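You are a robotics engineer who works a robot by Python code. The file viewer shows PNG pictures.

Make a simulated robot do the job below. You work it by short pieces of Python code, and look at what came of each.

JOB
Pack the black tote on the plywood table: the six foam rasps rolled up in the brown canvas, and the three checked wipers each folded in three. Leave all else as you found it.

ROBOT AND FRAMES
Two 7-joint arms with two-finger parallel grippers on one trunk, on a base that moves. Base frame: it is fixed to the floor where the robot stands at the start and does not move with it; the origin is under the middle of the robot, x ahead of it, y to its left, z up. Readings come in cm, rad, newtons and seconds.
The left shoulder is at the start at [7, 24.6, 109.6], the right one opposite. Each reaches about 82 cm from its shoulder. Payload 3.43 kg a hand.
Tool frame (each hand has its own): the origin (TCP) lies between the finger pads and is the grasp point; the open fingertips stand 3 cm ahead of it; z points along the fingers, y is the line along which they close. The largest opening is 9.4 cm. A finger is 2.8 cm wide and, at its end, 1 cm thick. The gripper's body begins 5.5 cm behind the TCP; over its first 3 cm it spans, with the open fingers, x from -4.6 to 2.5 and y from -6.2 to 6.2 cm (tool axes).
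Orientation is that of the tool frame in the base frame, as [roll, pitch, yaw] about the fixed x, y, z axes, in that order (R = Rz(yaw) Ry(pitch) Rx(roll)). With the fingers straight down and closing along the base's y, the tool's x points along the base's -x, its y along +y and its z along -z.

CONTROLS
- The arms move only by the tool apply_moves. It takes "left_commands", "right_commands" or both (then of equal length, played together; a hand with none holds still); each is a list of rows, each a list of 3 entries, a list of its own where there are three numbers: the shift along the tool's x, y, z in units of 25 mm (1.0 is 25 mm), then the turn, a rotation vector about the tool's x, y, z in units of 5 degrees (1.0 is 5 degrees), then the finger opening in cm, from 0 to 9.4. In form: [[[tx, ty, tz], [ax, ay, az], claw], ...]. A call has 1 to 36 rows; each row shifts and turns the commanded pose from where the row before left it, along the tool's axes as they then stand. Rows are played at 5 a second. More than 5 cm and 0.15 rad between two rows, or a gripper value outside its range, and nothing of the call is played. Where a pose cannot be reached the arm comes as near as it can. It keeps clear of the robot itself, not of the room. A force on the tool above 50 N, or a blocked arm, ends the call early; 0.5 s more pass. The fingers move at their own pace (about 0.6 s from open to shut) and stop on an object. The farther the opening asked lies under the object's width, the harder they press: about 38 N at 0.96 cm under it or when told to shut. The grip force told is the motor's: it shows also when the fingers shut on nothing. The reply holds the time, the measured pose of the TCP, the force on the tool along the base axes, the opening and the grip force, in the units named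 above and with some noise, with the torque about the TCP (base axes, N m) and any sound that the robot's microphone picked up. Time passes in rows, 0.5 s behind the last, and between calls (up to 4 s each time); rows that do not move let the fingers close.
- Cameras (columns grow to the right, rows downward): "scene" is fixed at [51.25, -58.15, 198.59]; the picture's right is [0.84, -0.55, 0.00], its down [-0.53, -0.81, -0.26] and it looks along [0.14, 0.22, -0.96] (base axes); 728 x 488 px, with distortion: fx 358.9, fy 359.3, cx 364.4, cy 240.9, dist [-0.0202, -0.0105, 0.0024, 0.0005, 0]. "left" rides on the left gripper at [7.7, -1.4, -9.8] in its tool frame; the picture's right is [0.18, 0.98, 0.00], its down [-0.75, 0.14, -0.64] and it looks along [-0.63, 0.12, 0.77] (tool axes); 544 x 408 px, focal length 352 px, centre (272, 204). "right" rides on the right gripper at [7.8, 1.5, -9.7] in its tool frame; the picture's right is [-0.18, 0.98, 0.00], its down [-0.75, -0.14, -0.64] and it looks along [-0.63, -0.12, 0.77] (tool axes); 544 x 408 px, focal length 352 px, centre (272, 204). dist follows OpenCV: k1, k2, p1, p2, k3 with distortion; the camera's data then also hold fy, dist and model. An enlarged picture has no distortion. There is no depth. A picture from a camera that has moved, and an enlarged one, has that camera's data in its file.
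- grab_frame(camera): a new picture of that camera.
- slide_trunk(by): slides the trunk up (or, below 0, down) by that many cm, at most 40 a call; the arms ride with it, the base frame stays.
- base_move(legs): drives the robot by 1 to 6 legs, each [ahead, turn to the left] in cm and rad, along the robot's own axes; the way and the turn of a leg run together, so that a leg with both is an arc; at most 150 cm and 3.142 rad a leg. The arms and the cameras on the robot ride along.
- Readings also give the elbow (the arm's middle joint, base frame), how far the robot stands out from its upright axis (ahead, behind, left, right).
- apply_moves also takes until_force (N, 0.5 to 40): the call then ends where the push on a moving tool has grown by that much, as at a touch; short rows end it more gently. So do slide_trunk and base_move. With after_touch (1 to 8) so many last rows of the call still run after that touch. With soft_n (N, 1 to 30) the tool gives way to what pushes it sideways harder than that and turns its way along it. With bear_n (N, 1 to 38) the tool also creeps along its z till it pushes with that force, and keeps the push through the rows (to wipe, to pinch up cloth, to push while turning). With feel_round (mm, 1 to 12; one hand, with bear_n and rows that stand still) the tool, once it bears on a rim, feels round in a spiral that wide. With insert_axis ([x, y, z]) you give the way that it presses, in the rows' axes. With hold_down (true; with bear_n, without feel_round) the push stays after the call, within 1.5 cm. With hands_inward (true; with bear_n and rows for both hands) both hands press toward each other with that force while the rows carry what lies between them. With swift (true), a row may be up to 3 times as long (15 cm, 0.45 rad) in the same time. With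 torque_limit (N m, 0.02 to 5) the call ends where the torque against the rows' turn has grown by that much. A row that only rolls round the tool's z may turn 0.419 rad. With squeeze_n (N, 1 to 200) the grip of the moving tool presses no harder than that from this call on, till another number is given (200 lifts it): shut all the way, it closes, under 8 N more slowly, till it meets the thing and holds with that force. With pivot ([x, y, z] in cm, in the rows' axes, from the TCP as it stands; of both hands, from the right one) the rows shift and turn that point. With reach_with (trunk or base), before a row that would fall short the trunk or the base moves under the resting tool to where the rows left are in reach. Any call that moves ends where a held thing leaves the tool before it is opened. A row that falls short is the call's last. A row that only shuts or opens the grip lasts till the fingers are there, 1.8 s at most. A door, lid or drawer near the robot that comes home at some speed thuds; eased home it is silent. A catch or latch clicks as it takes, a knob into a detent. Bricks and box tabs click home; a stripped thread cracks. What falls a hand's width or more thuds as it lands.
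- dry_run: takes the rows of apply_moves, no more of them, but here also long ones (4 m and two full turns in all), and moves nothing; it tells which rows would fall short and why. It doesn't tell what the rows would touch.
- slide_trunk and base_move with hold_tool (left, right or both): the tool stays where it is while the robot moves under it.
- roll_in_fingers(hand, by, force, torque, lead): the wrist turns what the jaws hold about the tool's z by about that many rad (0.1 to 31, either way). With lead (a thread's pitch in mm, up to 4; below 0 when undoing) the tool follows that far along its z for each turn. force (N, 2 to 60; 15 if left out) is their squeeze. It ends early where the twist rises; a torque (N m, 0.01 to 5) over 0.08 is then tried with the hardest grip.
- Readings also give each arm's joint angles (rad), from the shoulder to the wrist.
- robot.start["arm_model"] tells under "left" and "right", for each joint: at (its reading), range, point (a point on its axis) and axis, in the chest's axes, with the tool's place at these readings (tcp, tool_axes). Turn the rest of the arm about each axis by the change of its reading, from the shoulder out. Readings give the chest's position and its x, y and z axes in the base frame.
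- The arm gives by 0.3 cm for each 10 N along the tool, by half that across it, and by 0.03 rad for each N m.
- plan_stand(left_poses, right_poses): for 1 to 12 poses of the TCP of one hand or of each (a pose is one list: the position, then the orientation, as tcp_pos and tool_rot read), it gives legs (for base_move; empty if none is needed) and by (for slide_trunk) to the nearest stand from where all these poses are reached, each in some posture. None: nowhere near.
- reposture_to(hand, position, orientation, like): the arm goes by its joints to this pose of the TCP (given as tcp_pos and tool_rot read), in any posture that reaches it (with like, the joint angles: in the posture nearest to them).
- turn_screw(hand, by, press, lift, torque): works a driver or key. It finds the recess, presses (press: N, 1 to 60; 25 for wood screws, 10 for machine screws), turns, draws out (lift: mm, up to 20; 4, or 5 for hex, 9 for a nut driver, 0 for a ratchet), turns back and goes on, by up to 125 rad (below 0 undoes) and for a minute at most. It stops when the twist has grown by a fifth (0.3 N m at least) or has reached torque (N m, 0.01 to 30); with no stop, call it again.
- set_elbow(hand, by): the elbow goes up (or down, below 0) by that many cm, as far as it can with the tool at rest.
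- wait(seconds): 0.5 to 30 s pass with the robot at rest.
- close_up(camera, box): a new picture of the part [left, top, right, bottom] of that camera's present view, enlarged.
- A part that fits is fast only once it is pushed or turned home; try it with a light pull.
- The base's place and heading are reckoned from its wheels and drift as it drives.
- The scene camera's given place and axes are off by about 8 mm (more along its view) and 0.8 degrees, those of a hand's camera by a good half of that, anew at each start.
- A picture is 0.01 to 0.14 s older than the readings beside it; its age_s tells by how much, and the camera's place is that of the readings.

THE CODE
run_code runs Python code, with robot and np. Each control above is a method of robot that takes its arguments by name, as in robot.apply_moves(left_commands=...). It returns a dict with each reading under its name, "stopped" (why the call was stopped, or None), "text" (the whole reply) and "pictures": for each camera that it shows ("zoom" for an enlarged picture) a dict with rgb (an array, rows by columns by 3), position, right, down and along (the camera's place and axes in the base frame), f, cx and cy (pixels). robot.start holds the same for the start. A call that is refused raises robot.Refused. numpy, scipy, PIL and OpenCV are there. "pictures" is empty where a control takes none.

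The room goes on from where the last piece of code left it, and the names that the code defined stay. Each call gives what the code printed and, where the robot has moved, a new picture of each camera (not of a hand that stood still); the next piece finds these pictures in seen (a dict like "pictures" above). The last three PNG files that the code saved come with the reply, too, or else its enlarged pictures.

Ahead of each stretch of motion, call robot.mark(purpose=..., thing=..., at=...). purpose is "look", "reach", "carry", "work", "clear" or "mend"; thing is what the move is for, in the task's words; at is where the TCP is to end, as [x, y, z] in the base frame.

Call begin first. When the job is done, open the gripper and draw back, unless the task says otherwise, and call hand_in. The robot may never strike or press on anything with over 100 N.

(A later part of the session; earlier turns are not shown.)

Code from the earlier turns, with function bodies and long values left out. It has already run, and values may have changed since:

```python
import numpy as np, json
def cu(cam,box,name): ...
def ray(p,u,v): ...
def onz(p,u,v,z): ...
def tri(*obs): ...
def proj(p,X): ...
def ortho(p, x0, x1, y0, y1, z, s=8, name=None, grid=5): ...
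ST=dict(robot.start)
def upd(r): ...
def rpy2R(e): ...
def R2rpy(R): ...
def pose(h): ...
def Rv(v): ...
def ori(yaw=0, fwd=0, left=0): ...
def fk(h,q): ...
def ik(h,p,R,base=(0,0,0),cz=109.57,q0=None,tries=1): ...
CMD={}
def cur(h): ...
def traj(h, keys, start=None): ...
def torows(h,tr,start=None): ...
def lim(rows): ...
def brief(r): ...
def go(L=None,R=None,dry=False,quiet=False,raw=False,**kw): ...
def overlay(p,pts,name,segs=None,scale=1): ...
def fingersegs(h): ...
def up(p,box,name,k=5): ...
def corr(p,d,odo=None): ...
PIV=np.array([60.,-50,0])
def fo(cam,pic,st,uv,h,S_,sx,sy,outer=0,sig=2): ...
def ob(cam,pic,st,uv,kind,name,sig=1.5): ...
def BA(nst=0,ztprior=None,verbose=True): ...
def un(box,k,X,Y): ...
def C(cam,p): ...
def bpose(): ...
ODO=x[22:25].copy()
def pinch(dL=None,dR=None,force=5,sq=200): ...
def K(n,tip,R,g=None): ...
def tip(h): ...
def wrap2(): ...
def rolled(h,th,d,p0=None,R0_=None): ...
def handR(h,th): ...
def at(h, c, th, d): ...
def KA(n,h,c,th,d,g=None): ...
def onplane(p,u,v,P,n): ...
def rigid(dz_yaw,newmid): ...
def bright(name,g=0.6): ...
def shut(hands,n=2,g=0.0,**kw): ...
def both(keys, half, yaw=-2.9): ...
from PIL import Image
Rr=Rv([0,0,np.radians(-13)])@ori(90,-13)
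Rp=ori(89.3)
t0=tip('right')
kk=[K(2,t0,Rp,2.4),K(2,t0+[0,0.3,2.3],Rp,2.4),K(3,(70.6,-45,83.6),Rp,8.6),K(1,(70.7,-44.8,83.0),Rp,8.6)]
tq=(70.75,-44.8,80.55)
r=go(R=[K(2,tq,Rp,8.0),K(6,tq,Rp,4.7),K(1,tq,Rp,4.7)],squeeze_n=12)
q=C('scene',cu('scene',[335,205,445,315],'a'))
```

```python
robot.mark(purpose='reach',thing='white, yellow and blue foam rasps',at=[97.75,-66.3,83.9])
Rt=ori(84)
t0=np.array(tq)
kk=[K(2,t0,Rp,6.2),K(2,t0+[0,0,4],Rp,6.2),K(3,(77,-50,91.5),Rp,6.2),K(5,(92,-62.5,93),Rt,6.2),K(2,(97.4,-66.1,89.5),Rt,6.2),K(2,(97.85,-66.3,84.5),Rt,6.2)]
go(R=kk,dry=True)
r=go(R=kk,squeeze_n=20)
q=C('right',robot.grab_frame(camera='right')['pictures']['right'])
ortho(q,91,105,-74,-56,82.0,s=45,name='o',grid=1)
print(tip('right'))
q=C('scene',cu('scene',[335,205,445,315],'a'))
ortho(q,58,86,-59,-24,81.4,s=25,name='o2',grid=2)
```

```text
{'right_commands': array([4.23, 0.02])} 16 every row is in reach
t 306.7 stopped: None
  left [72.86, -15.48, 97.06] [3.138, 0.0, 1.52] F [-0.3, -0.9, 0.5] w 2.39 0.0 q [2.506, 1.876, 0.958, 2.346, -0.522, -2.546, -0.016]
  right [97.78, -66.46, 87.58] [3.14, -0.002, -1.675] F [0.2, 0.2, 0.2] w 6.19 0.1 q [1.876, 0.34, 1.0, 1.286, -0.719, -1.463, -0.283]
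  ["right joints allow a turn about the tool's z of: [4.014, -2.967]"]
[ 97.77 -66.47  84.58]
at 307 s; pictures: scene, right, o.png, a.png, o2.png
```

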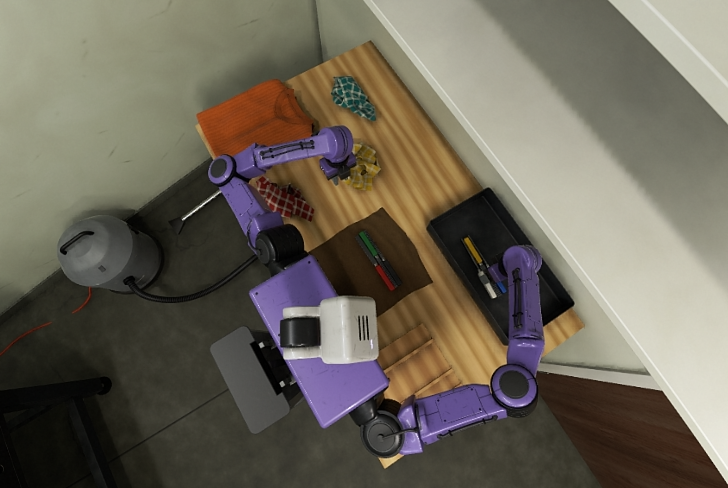

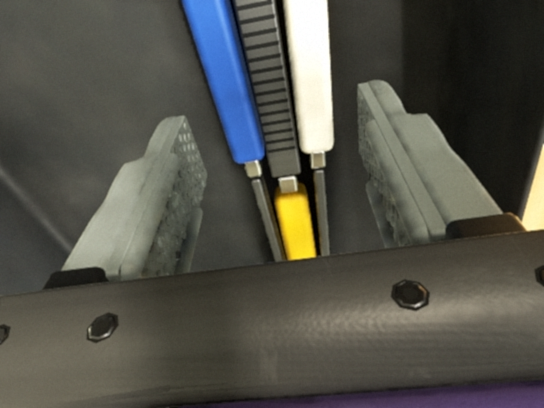

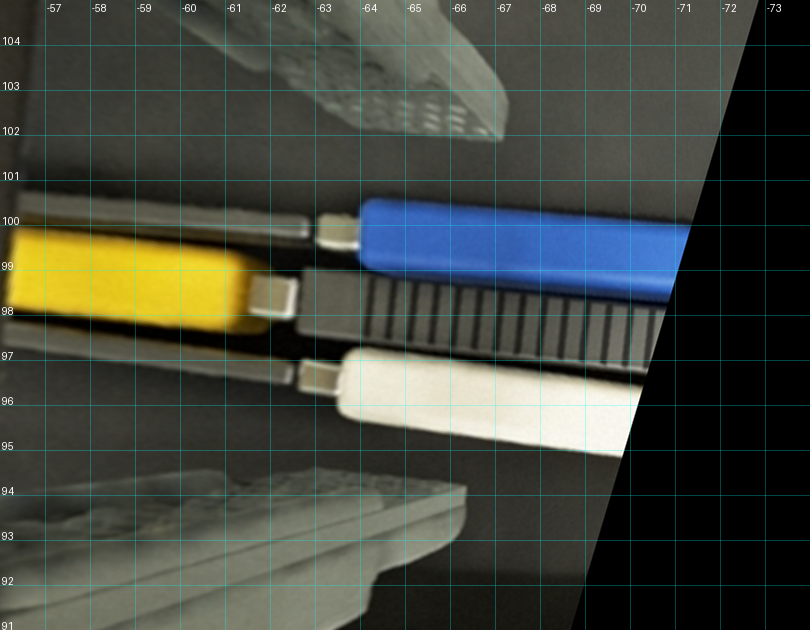

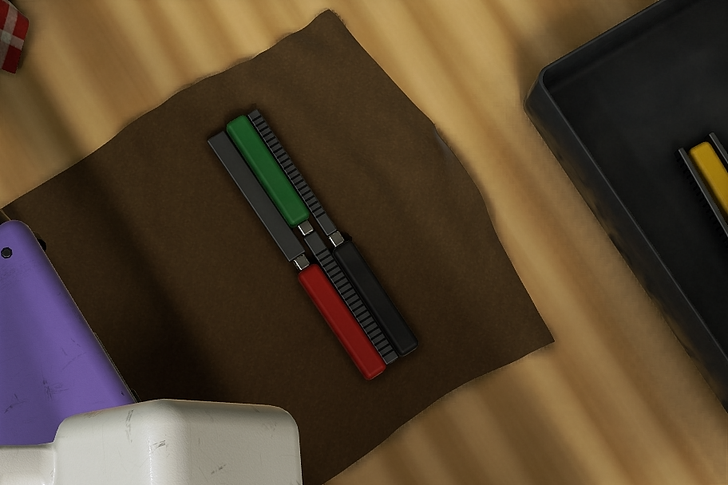

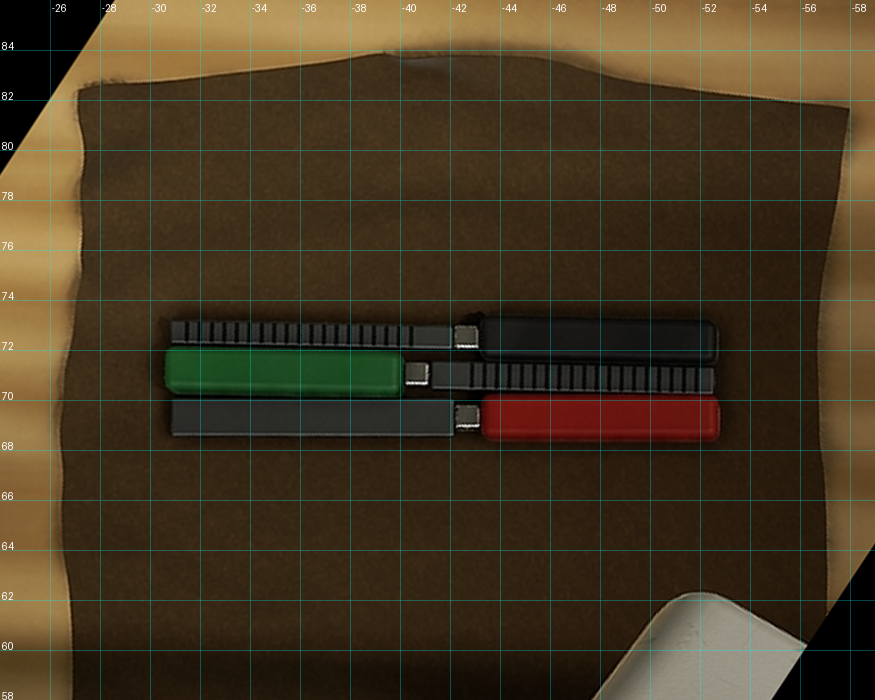

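```python
tq=(98.0,-66.1,80.8)
r=go(R=[K(3,tq,Rt,5.8)],until_force=5,quiet=True)
print(tip('right'))
if not r['stopped']:
    shut(['right'],n=2,squeeze_n=22)
q=C('scene',cu('scene',[440,215,530,320],'b'))
```

```text
[ 97.91 -66.25  80.86]
[('right', 4.72, 22.5, [0.1, 0.4, 0.6])] None
at 314 s; pictures: scene, right, b.png
```

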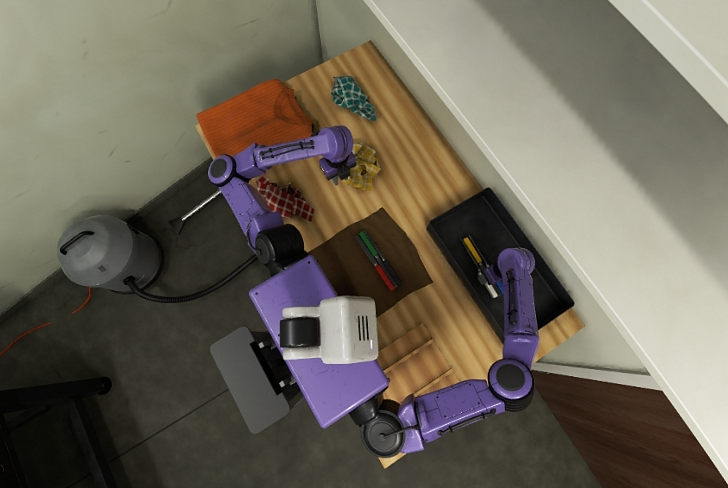

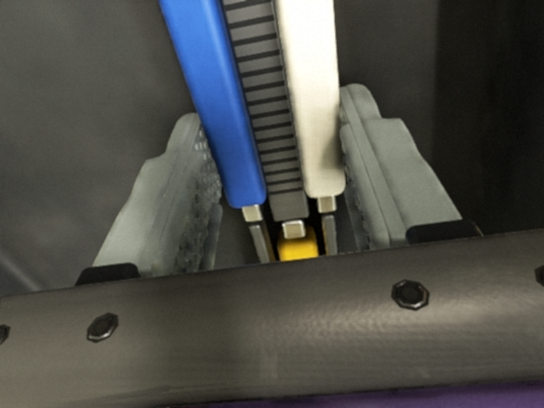

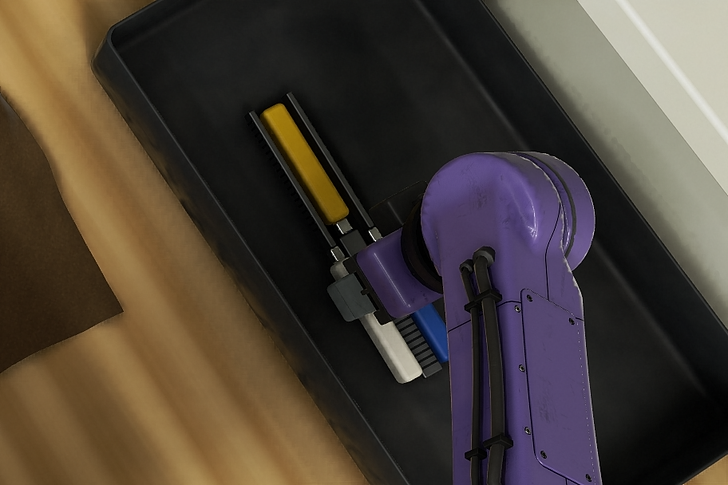

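```python
robot.mark(purpose='carry',thing='white, yellow and blue foam rasps',at=[70.7,-45.3,85.2])
r=go(R=[K(3,(98.0,-66.1,83.8),Rt)])
q=C('scene',cu('scene',[440,215,530,320],'b'))
ortho(q,90,106,-77,-48,84.8,s=30,name='o',grid=2)
```

```text
t 315.2 stopped: None
  left [72.87, -15.48, 97.07] [3.138, 0.0, 1.52] F [-0.1, -0.6, 0.4] w 2.39 0.0 q [2.506, 1.874, 0.96, 2.346, -0.52, -2.548, -0.016]
  right [97.89, -66.22, 86.74] [3.14, -0.005, -1.676] F [0.1, 0.2, -2.9] w 4.72 22.5 q [1.861, 0.328, 0.997, 1.272, -0.728, -1.452, -0.286]
  ["right joints allow a turn about the tool's z of: [4.014, -2.967]"]
at 315 s; pictures: scene, right, b.png, o.png
```

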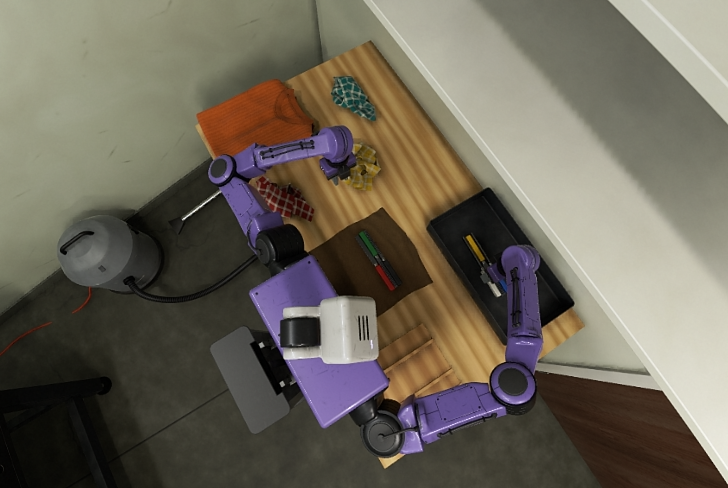

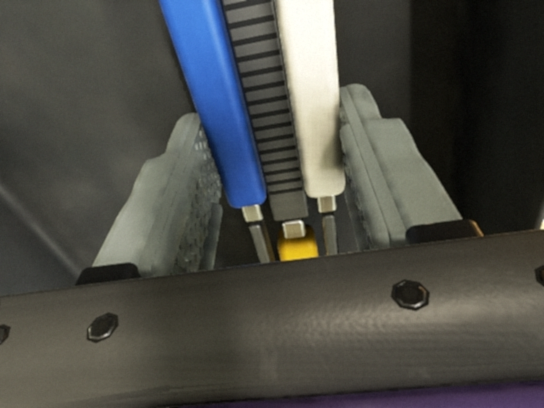

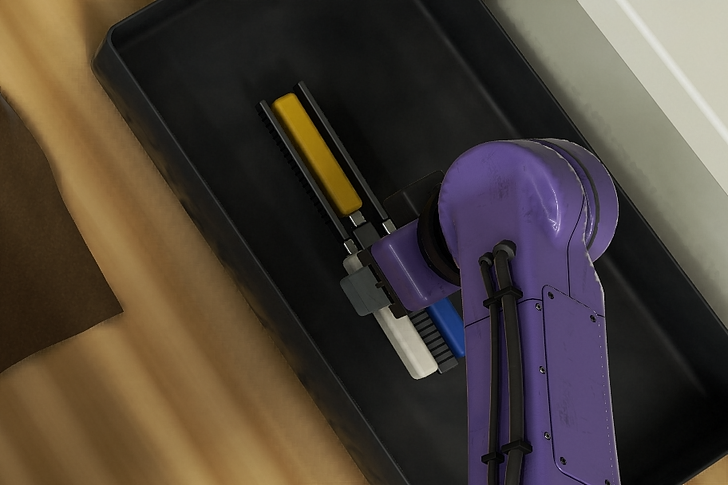

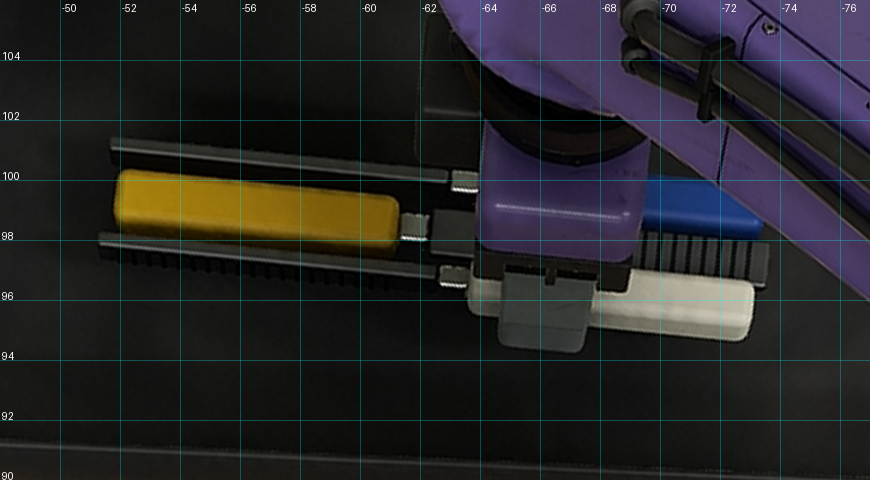

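```python
Rp=ori(88.3)
kk=[K(3,(97.6,-66,90),Rt),K(2,(93.5,-63.5,92),Rt),K(6,(79,-52,91.5),Rp),K(4,(71.3,-46,87),Rp),K(3,(70.75,-45.42,83.2),Rp)]
r=go(R=kk,quiet=True)
print(tip('right'),ST['right_ft_force'],ST['right_gripper_width'])
q=C('scene',cu('scene',[335,205,445,315],'a'))
ortho(q,62,80,-59,-24,83.2,s=25,name='o2',grid=2)
```

```text
[ 70.63 -45.49  83.14] [0.2, 0.2, -2.3] 4.72
at 321 s; pictures: scene, right, a.png, o2.png
```

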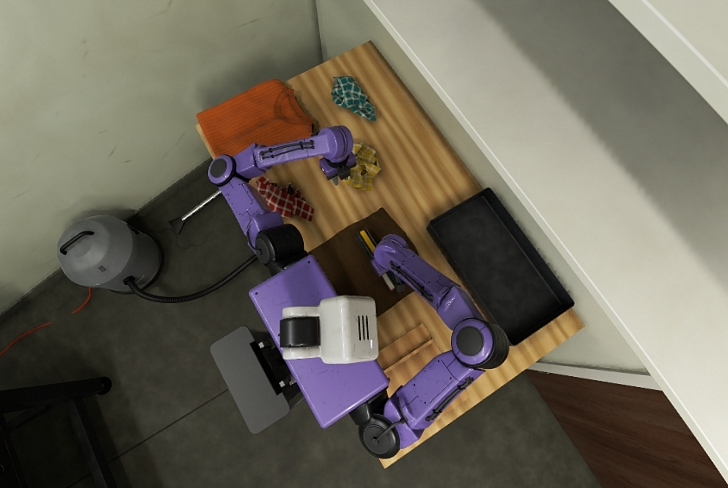

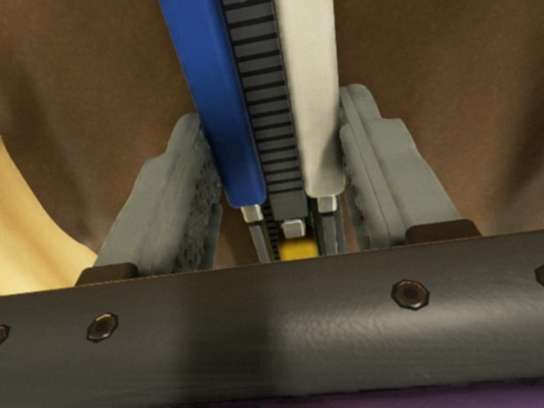

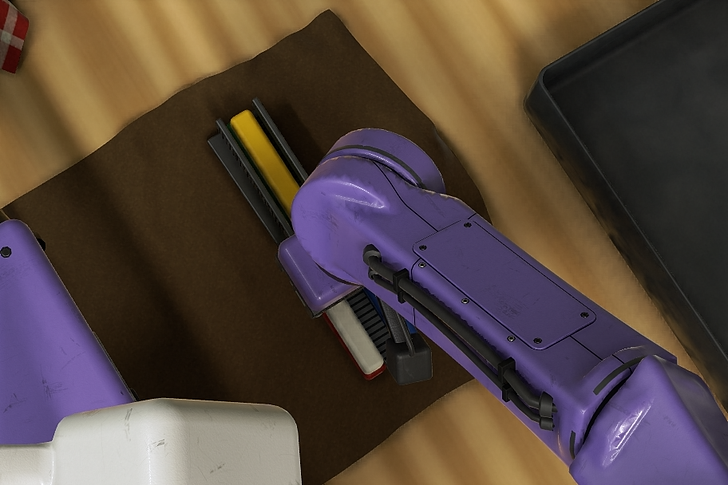

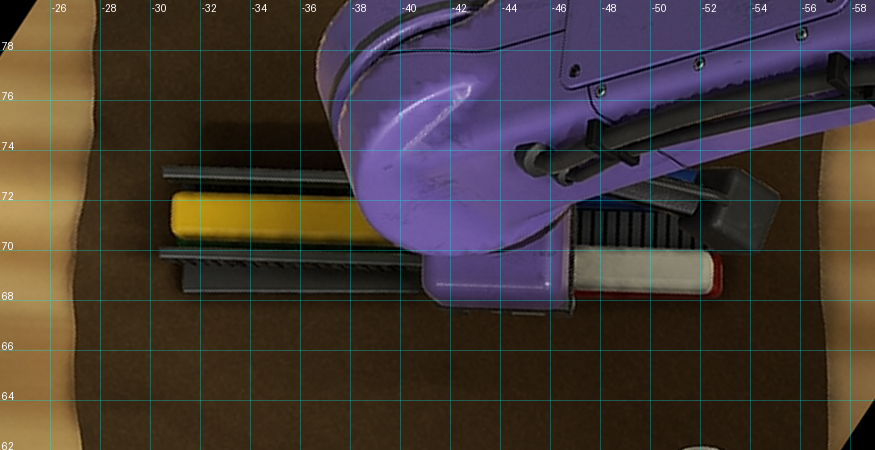

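```python
r=go(R=[K(4,(70.75,-45.5,81.9),Rp)],until_force=3.5)
print(tip('right'))
q=C('scene',cu('scene',[335,205,445,315],'a'))
p=cu('scene',[365,200,405,235],'b'); bright('b',0.6)
p=cu('scene',[400,255,440,295],'c'); bright('c',0.6)
```

```text
t 324.9 stopped: stopped in row 4 (right hand): the force on the tool changed by as much as was asked; the commanded pose now lies on the row's line, as far along as the tool got
  left [72.83, -15.48, 97.06] [3.138, 0.0, 1.52] F [-0.2, -0.8, 0.6] w 2.39 0.0 q [2.508, 1.88, 0.953, 2.346, -0.529, -2.545, -0.019]
  right [70.68, -45.5, 85.19] [-3.142, 0.003, -1.607] F [0.4, 0.0, 2.1] w 4.72 22.5 q [2.114, -0.115, 1.068, 1.881, -0.833, -1.082, 0.435]
  ["right joints allow a turn about the tool's z of: [1.047, -3.84]", "stopped in row 4 (right hand): the force on the tool changed by as much as was asked; the commanded pose now lies on the row's line, as far along as the tool got"]
[ 70.68 -45.49  82.19]
at 326 s; pictures: scene, right, a.png, b.png, c.png
```

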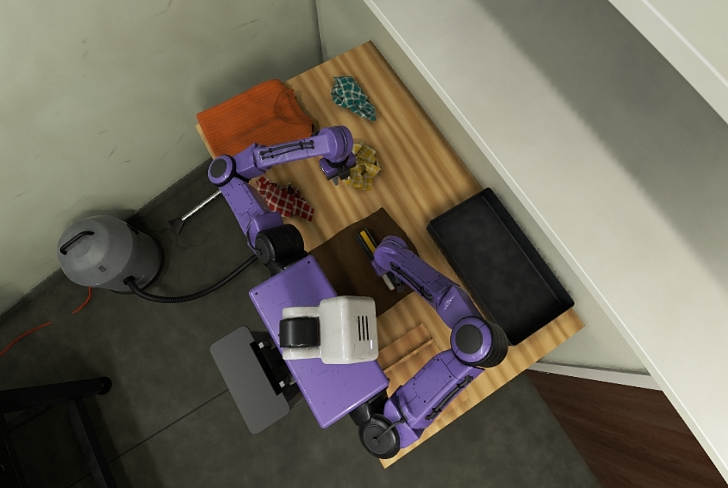

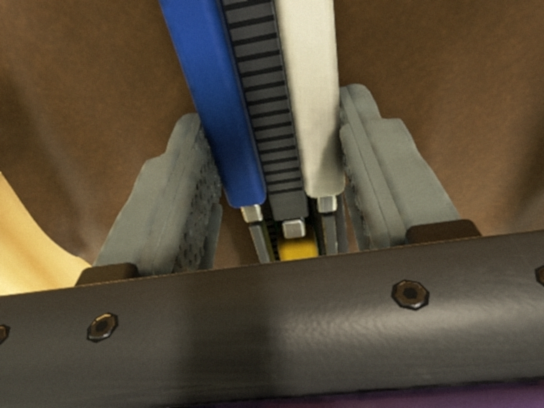

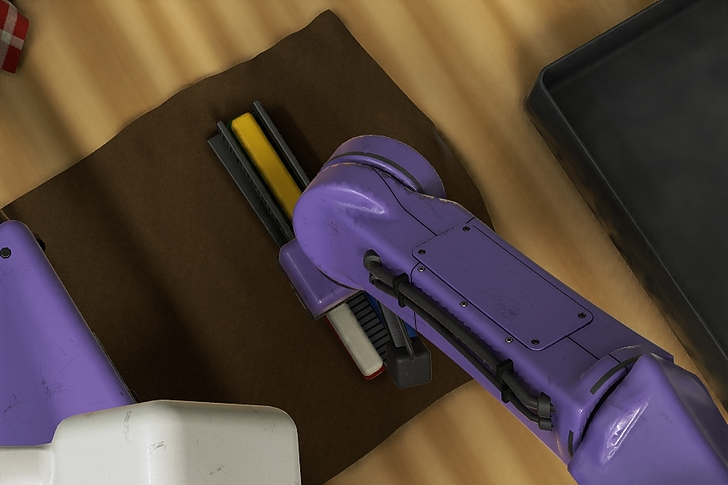

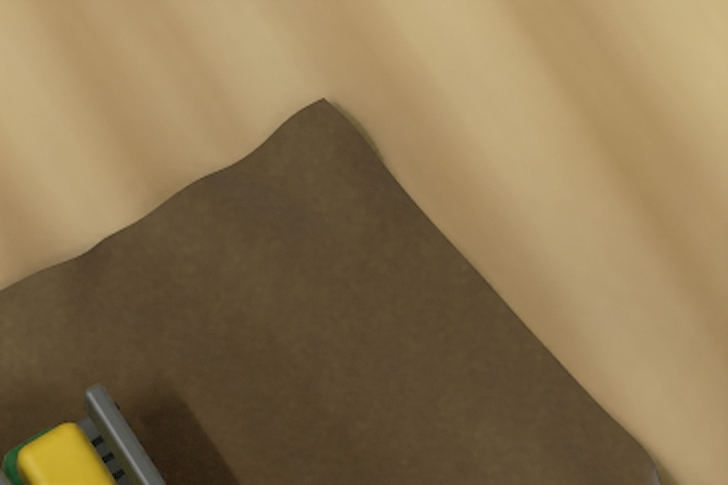

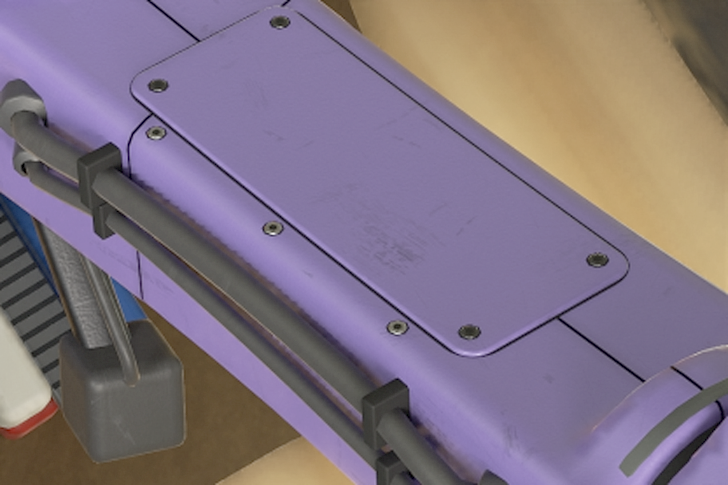

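```python
RL=ori(-91.3); RR=ori(88.7)
t0=tip('right')
robot.mark(purpose='reach',thing='far edge of the brown canvas',at=[80.5,-54.6,87.5])
kR=[K(3,t0,Rp,5.7),K(2,t0+[0,0,3.5],Rp,5.7),K(4,(77.5,-52,87),RR,3.2),K(2,(80.5,-54.6,85.5),RR,2.4)]
tl=tip('left')
kL=[K(3,tl+[1,-1.5,-0.5],RL,2.4),K(6,(80,-27.5,88),RL,2.4),K(2,(81.15,-29.2,85.5),RL,2.4)]
go(L=kL,R=kR,dry=True)
r=go(L=kL,R=kR,squeeze_n=200)
q=C('scene',cu('scene',[335,205,445,315],'a'))
```

```text
{'left_commands': array([2.72, 0.01]), 'right_commands': array([3.12, 0.  ])} 11 every row is in reach
t 328.3 stopped: None
  left [81.15, -29.2, 88.52] [3.138, 0.0, 1.545] F [-0.1, -0.4, 0.9] w 2.39 0.0 q [2.285, 1.089, 0.721, 2.185, -1.0, -1.466, -0.211]
  right [80.53, -54.59, 88.48] [-3.14, -0.007, -1.588] F [-0.5, 0.6, -0.3] w 2.42 0.0 q [2.105, 0.209, 1.002, 1.854, -0.785, -1.241, 0.136]
  ["left joints allow a turn about the tool's z of: [2.793, -4.887]", "right joints allow a turn about the tool's z of: [2.793, -4.014]"]
at 328 s; pictures: scene, right, left, a.png
```

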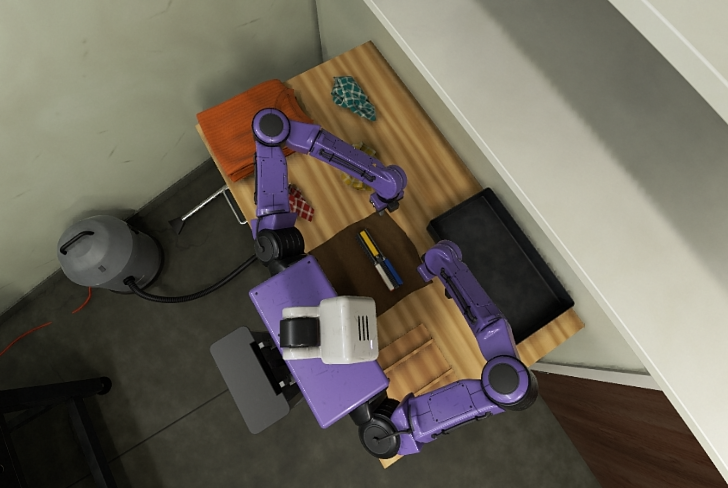

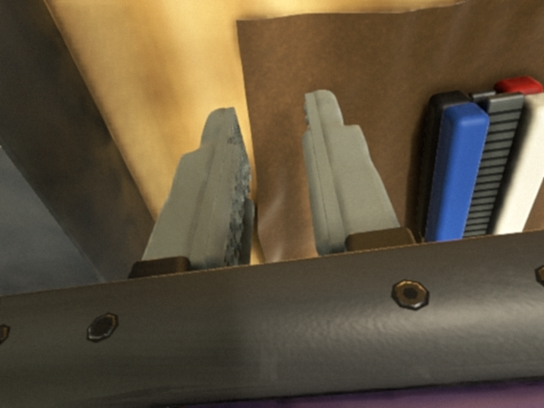

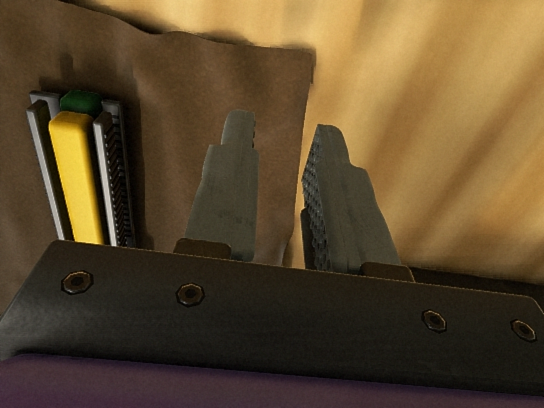

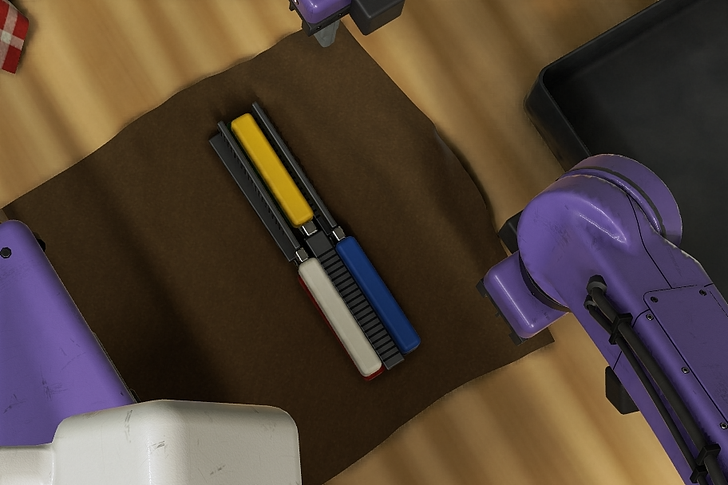

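```python
A0={h:C(h,seen[h]) for h in('left','right')}
print(ODO,PIV)
r=upd(robot.base_move(legs=[[-19.2,0]],hold_tool='both')); CMD.clear(); print(r['text'])
A1={h:C(h,robot.grab_frame(camera=h)['pictures'][h]) for h in('left','right')}
ims=[]
for A in(A0,A1):
    a=ortho(A['left'],66,86,-41,-23,80.15,s=28,grid=1); b=ortho(A['right'],66,86,-61,-43,80.15,s=28,grid=1)
    ims.append(np.hstack([np.array(a),np.array(b)]))
Image.fromarray(np.vstack(ims)).save('o.png')
```

```text
[0.41 1.06 0.01] [ 60. -50.   0.]
time: 333.0
left_tcp_pos: [80.92, -29.04, 88.52]
left_tool_rot: [3.14, 0.002, 1.546]
left_ft_force: [-0.3, -0.6, 0.8]
left_wrist_torque: [0.08, -0.06, 0.01]
left_gripper_width: 2.39
left_gripper_force: 0.1
left_joint angles: [1.939, 0.604, 0.902, 1.299, -0.712, -1.471, -0.627]
left_elbow: [52.0, -14.8, 117.1]
right_tcp_pos: [80.31, -54.41, 88.45]
right_tool_rot: [-3.14, -0.009, -1.587]
right_ft_force: [-0.4, -0.1, -0.5]
right_wrist_torque: [0.01, -0.02, 0.01]
right_gripper_width: 2.42
right_gripper_force: 0.0
right_joint angles: [1.787, -0.03, 1.04, 0.89, -0.592, -1.573, -0.319]
right_elbow: [54.9, -75.2, 114.5]
trunk travel left (down, up): [-67.8, 16.2]
robot x, y, heading: [20.23, -53.05, -0.027]
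stands out: [66.0, 27.0, 47.0, 31.0]
chest position: [19.97, -53.15, 109.75]
chest axes: [[0.9997, -0.0236, -0.0002], [0.0236, 0.9997, -0.0001], [0.0002, 0.0001, 1.0]]
at 333 s; pictures: scene, o.png
```

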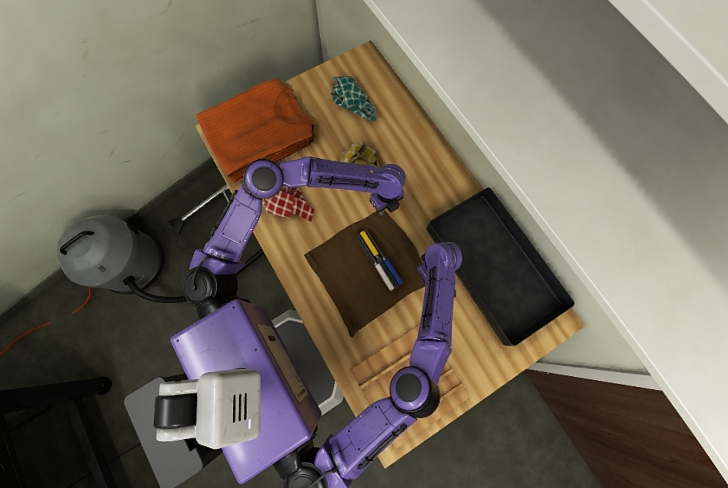

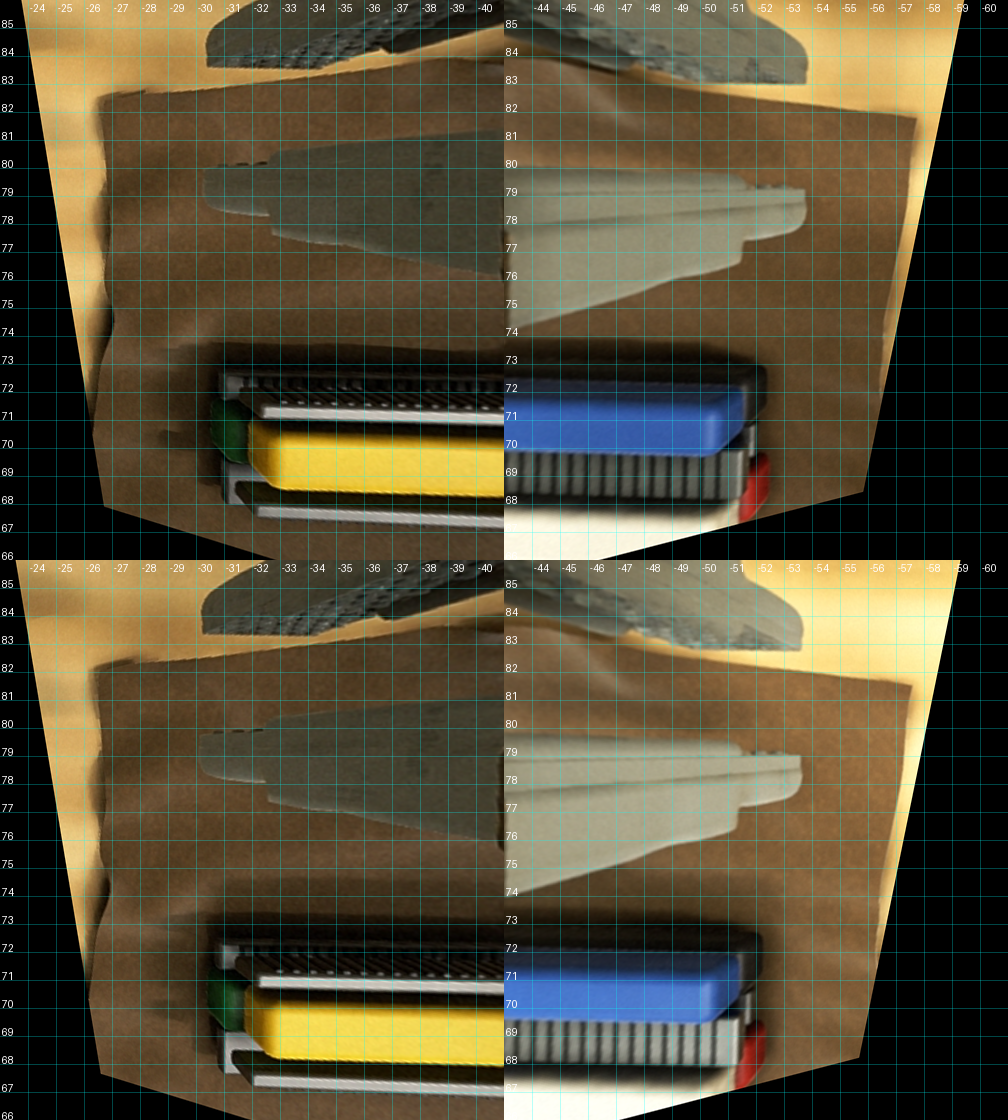

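```python
ODO[0]+=0.5; ODO[1]-=0.15
robot.mark(purpose='reach',thing='far edge of the brown canvas',at=[80.3,-54.5,83.1])
pl=np.array([80.85,-28.7,80.5]); pr=np.array([80.25,-54.5,80.5])
r=go(L=[K(3,pl,RL,2.3)],R=[K(3,pr,RR,2.3)],until_force=6,quiet=True)
print(tip('left'),tip('right'))
r=upd(robot.apply_moves(left_commands=[[[0,0,0],[0,0,0],2.3]]*3,right_commands=[[[0,0,0],[0,0,0],2.3]]*3,bear_n=5)); CMD.clear()
print(tip('left'),tip('right'),ST['left_ft_force'],ST['right_ft_force'],r['stopped'])
```

```text
[ 80.85 -28.66  80.5 ] [ 80.28 -54.48  80.48]
[ 80.8  -28.66  80.29] [ 80.25 -54.48  80.15] [0.0, -0.6, 1.0] [0.9, 0.3, 4.6] None
at 337 s; pictures: scene, right, left
```

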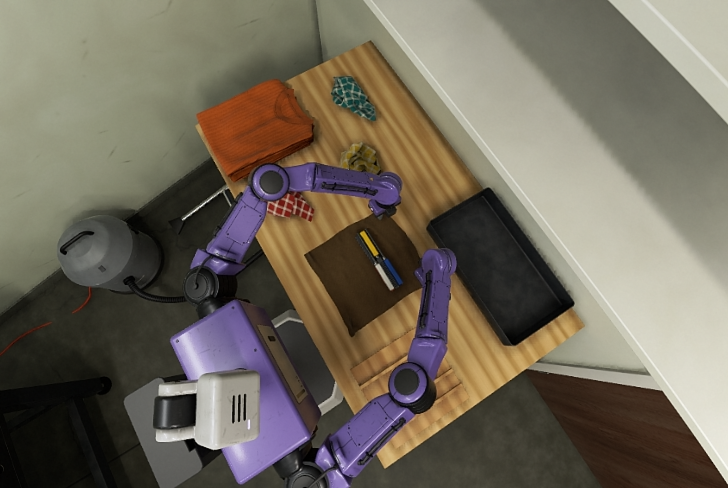

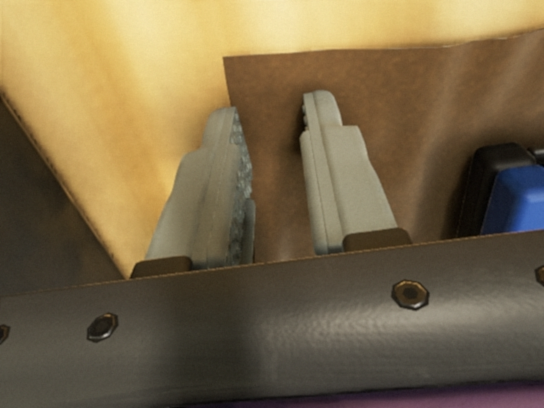

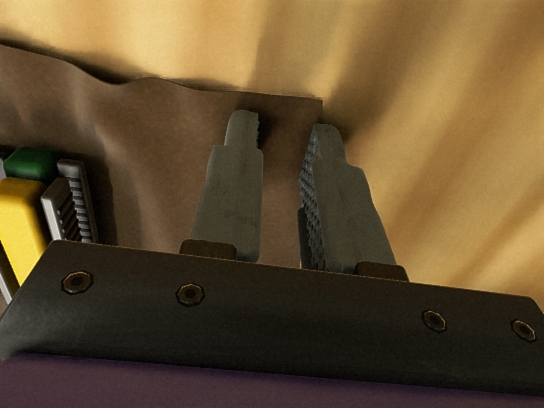

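```python
r=upd(robot.apply_moves(left_commands=[[[0,0,0],[0,0,0],2.3]]*4,right_commands=[[[0,0,0],[0,0,0],2.3]]*4,bear_n=6)); CMD.clear()
print(tip('left'),tip('right'),ST['left_ft_force'],ST['right_ft_force'],r['stopped'])
if ST['left_ft_force'][2]>3 and ST['right_ft_force'][2]>3:
    shut(['left','right'],n=2)
```

```text
[ 80.8  -28.66  80.11] [ 80.25 -54.48  80.14] [-0.3, -0.1, 4.5] [0.8, 1.2, 5.5] None
[('left', 0.22, 4.8, [0.4, -0.3, 4.7]), ('right', 0.0, 29.5, [0.5, 0.8, 5.8])] None
at 344 s; pictures: scene, right, left
```

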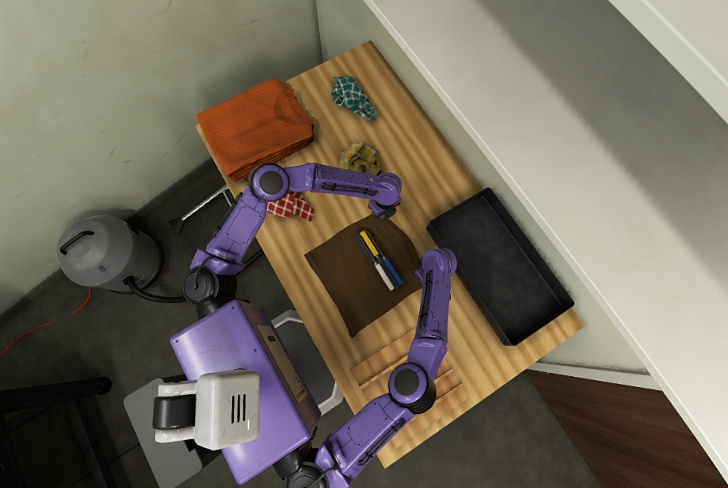

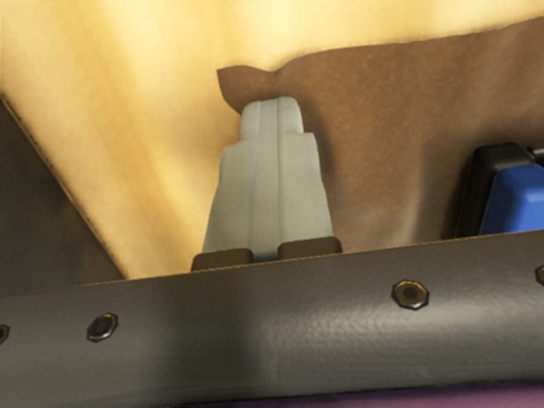

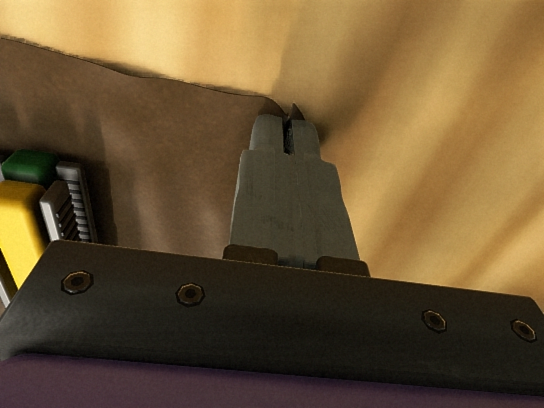

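```python
cu('right',[190,30,350,150],'a'); bright('a',0.7)
cu('left',[210,60,370,180],'b'); bright('b',0.6)
cu('scene',[350,195,450,295],'c'); bright('c',0.7)
print(ST['left_gripper_width'],ST['left_gripper_force'],ST['right_gripper_width'],ST['right_gripper_force'])
```

```text
0.22 4.8 0.0 29.5
at 344 s; pictures: a.png, b.png, c.png
```

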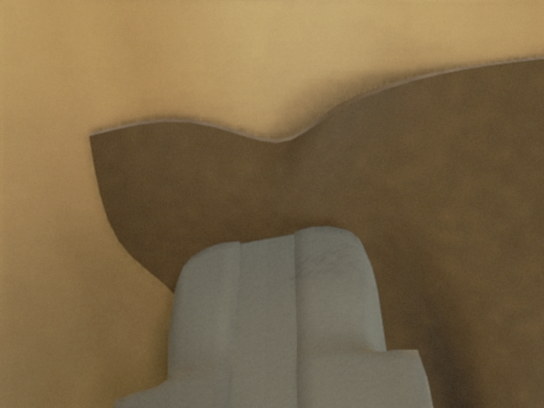

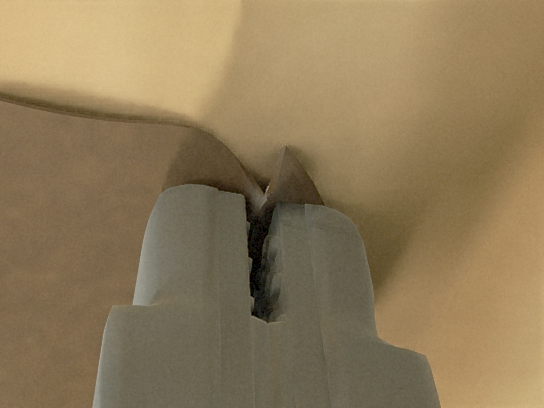

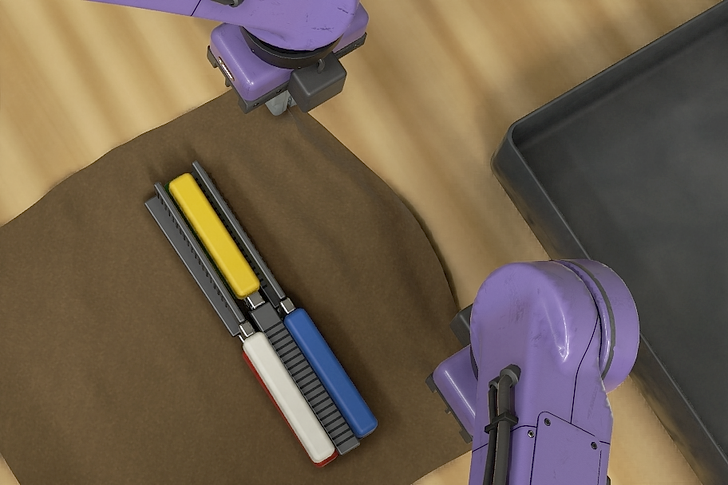

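```python
shut(['left'],n=2,squeeze_n=30)
robot.mark(purpose='work',thing='far flap of the brown canvas, over the rasps',at=[67,-54.5,86.5])
tl=tip('left'); tr=tip('right')
r=go(L=[K(3,tl+[-0.5,0,2.2],Rv([0,0,np.radians(-1.3)])@ori(-90,5),0)],R=[K(3,tr+[-0.5,0,2.2],Rv([0,0,np.radians(-1.3)])@ori(90,5),0)])
cu('scene',[350,195,450,295],'c'); bright('c',0.7)
```

```text
[('left', 0.14, 37.8, [-1.0, 0.1, 4.8])] None
t 345.4 stopped: None
  left [80.07, -28.66, 85.02] [3.054, 0.007, 1.548] F [0.0, -0.7, 0.0] w 0.14 37.5 q [1.941, 0.656, 0.841, 1.424, -0.876, -1.26, -0.625]
  right [79.53, -54.47, 85.03] [-3.056, 0.002, -1.593] F [0.0, 0.1, -0.6] w 0.0 29.7 q [1.808, 0.009, 0.96, 1.058, -0.723, -1.342, -0.297]
  ["left joints allow a turn about the tool's z of: [2.443, -4.712]", "right joints allow a turn about the tool's z of: [3.665, -2.793]"]
at 345 s; pictures: scene, right, left, c.png
```

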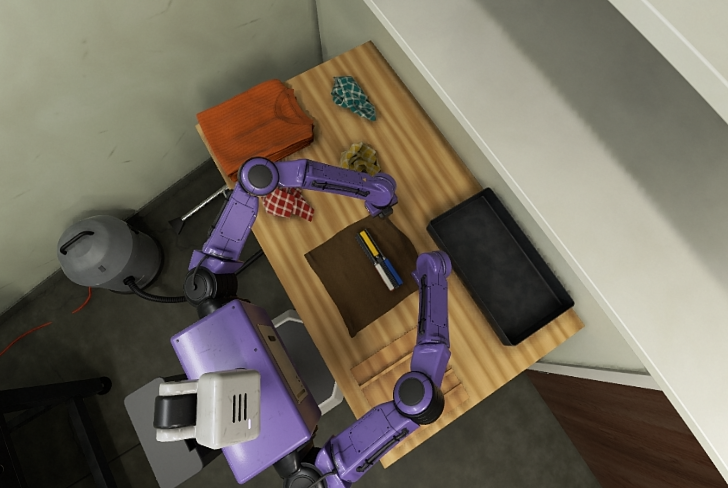

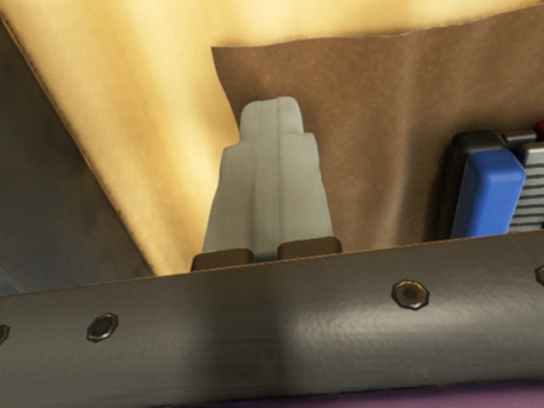

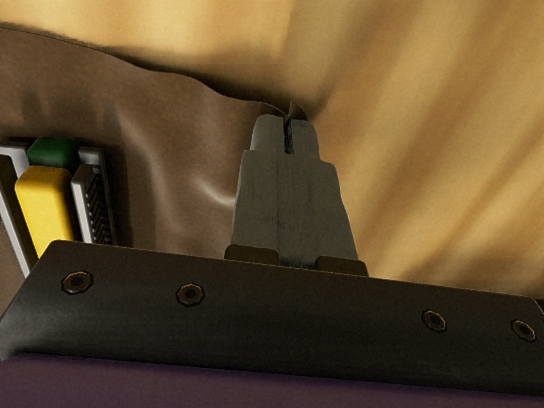

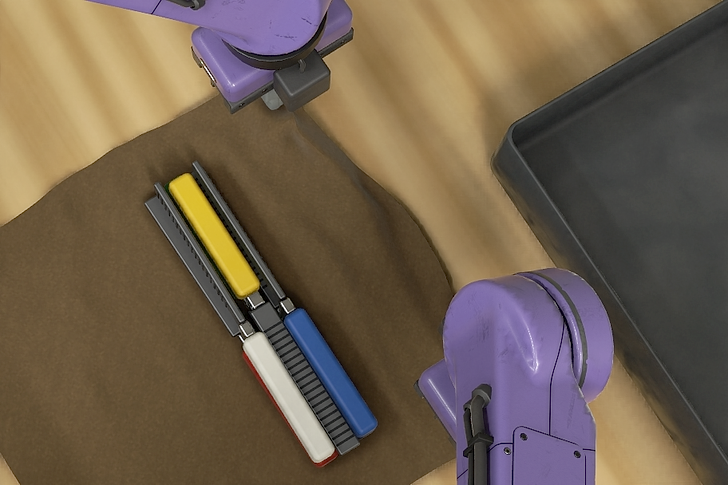

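```python
q=C('right',seen['right'])
ortho(q,70,86,-61,-45,80.15,s=40,name='o',grid=1)
for uv in[(212,47),(222,85),(237,122),(300,38)]: print(onz(q,*uv,80.15))
```

```text
[ 81.86 -57.49  80.15]
[ 81.92 -55.99  80.15]
[ 81.76 -54.26  80.15]
[ 78.5  -57.19  80.15]
at 345 s; pictures: o.png
```

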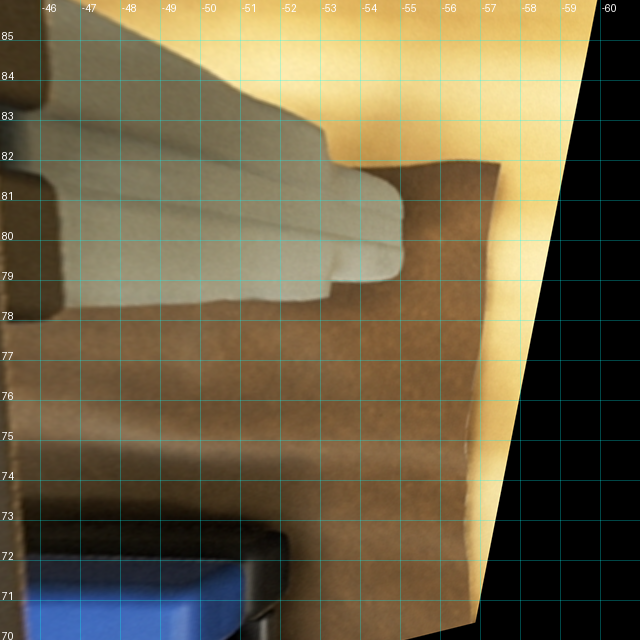

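```python
robot.mark(purpose='mend',thing='far right corner of the brown canvas',at=[79.95,-55.2,83.1])
pr=np.array([79.95,-55.2,80.35])
r=go(R=[K(2,pr+[0,0,1.0],RR,2.7),K(2,pr,RR,2.7)],quiet=True,squeeze_n=200)
r=upd(robot.apply_moves(right_commands=[[[0,0,0],[0,0,0],2.7]]*5,bear_n=6)); CMD.pop('right',None)
print(tip('right'),ST['right_ft_force'],ST['right_gripper_width'])
shut(['right'],n=2)
cu('right',[190,30,350,150],'a'); bright('a',0.7)
```

```text
[ 79.95 -55.23  80.15] [-0.7, 0.0, 5.7] 2.7
[('right', 0.19, 37.8, [0.0, 0.4, 6.7])] None
at 349 s; pictures: scene, right, a.png
```

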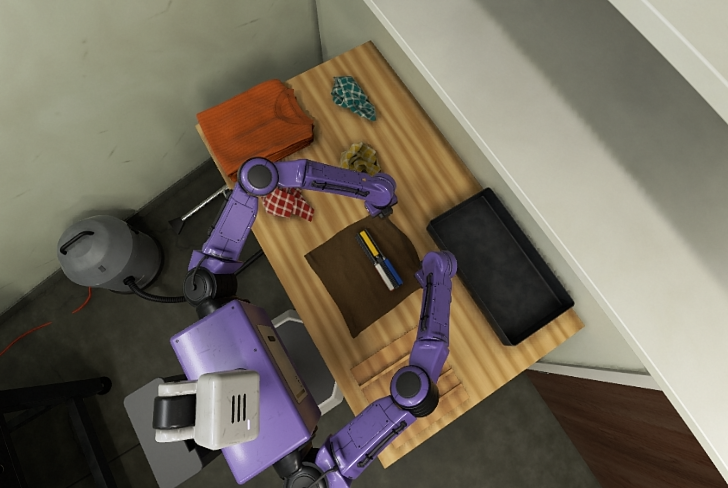

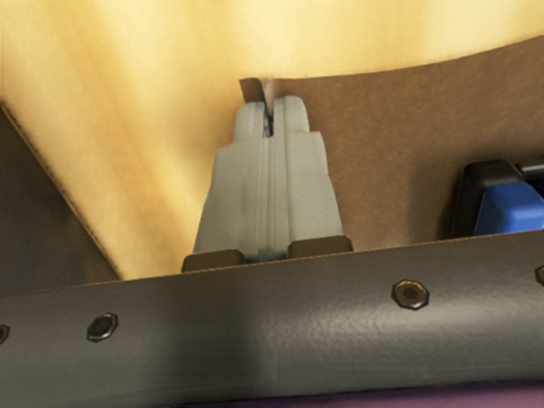

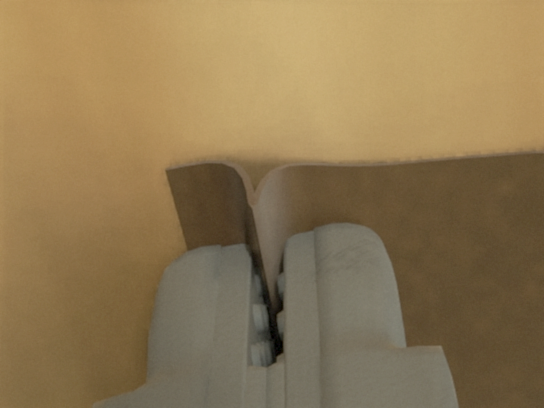

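```python
robot.mark(purpose='work',thing='far flap of the brown canvas, over the rasps',at=[66.3,-54.9,86.2])
Q=Rv([0,0,np.radians(-1.3)])
def LR(keys,yl,yr,dx=0.28):
    kL=[K(n,(x+dx,yl,z),Q@ori(-90,f),g) for n,x,z,f,g in keys]
    kR=[K(n,(x-dx,yr,z),Q@ori(90,f),g) for n,x,z,f,g in keys]
    return kL,kR
keys=[(3,79.0,83.5,12,None),(3,76.5,86.2,25,None),(3,73.0,87.1,38,None),(3,70.3,86.2,48,None)]
kL,kR=LR(keys+[(3,68.8,84.4,55,None)],-28.6,-55.2)
go(L=kL,R=kR,dry=True)
kL,kR=LR(keys,-28.6,-55.2)
r=go(L=kL,R=kR)
cu('scene',[335,205,445,315],'c'); bright('c',0.7)
```

```text
{'left_commands': array([1.5 , 0.08]), 'right_commands': array([1.45, 0.08])} 15 every row is in reach
t 352.3 stopped: None
  left [68.42, -28.59, 87.97] [2.304, 0.002, 1.548] F [1.0, -2.4, 0.9] w 0.14 38.1 q [2.211, 1.25, 0.571, 2.409, -2.365, -1.124, 0.312]
  right [67.81, -55.27, 87.98] [-2.309, 0.0, -1.588] F [1.0, 1.0, -0.6] w 0.19 38.5 q [2.377, -0.133, 0.705, 2.084, -1.852, -1.009, 1.133]
  ["left joints allow a turn about the tool's z of: [4.538, -2.793]", "right joints allow a turn about the tool's z of: [2.094, -0.873]"]
at 352 s; pictures: scene, right, left, c.png
```

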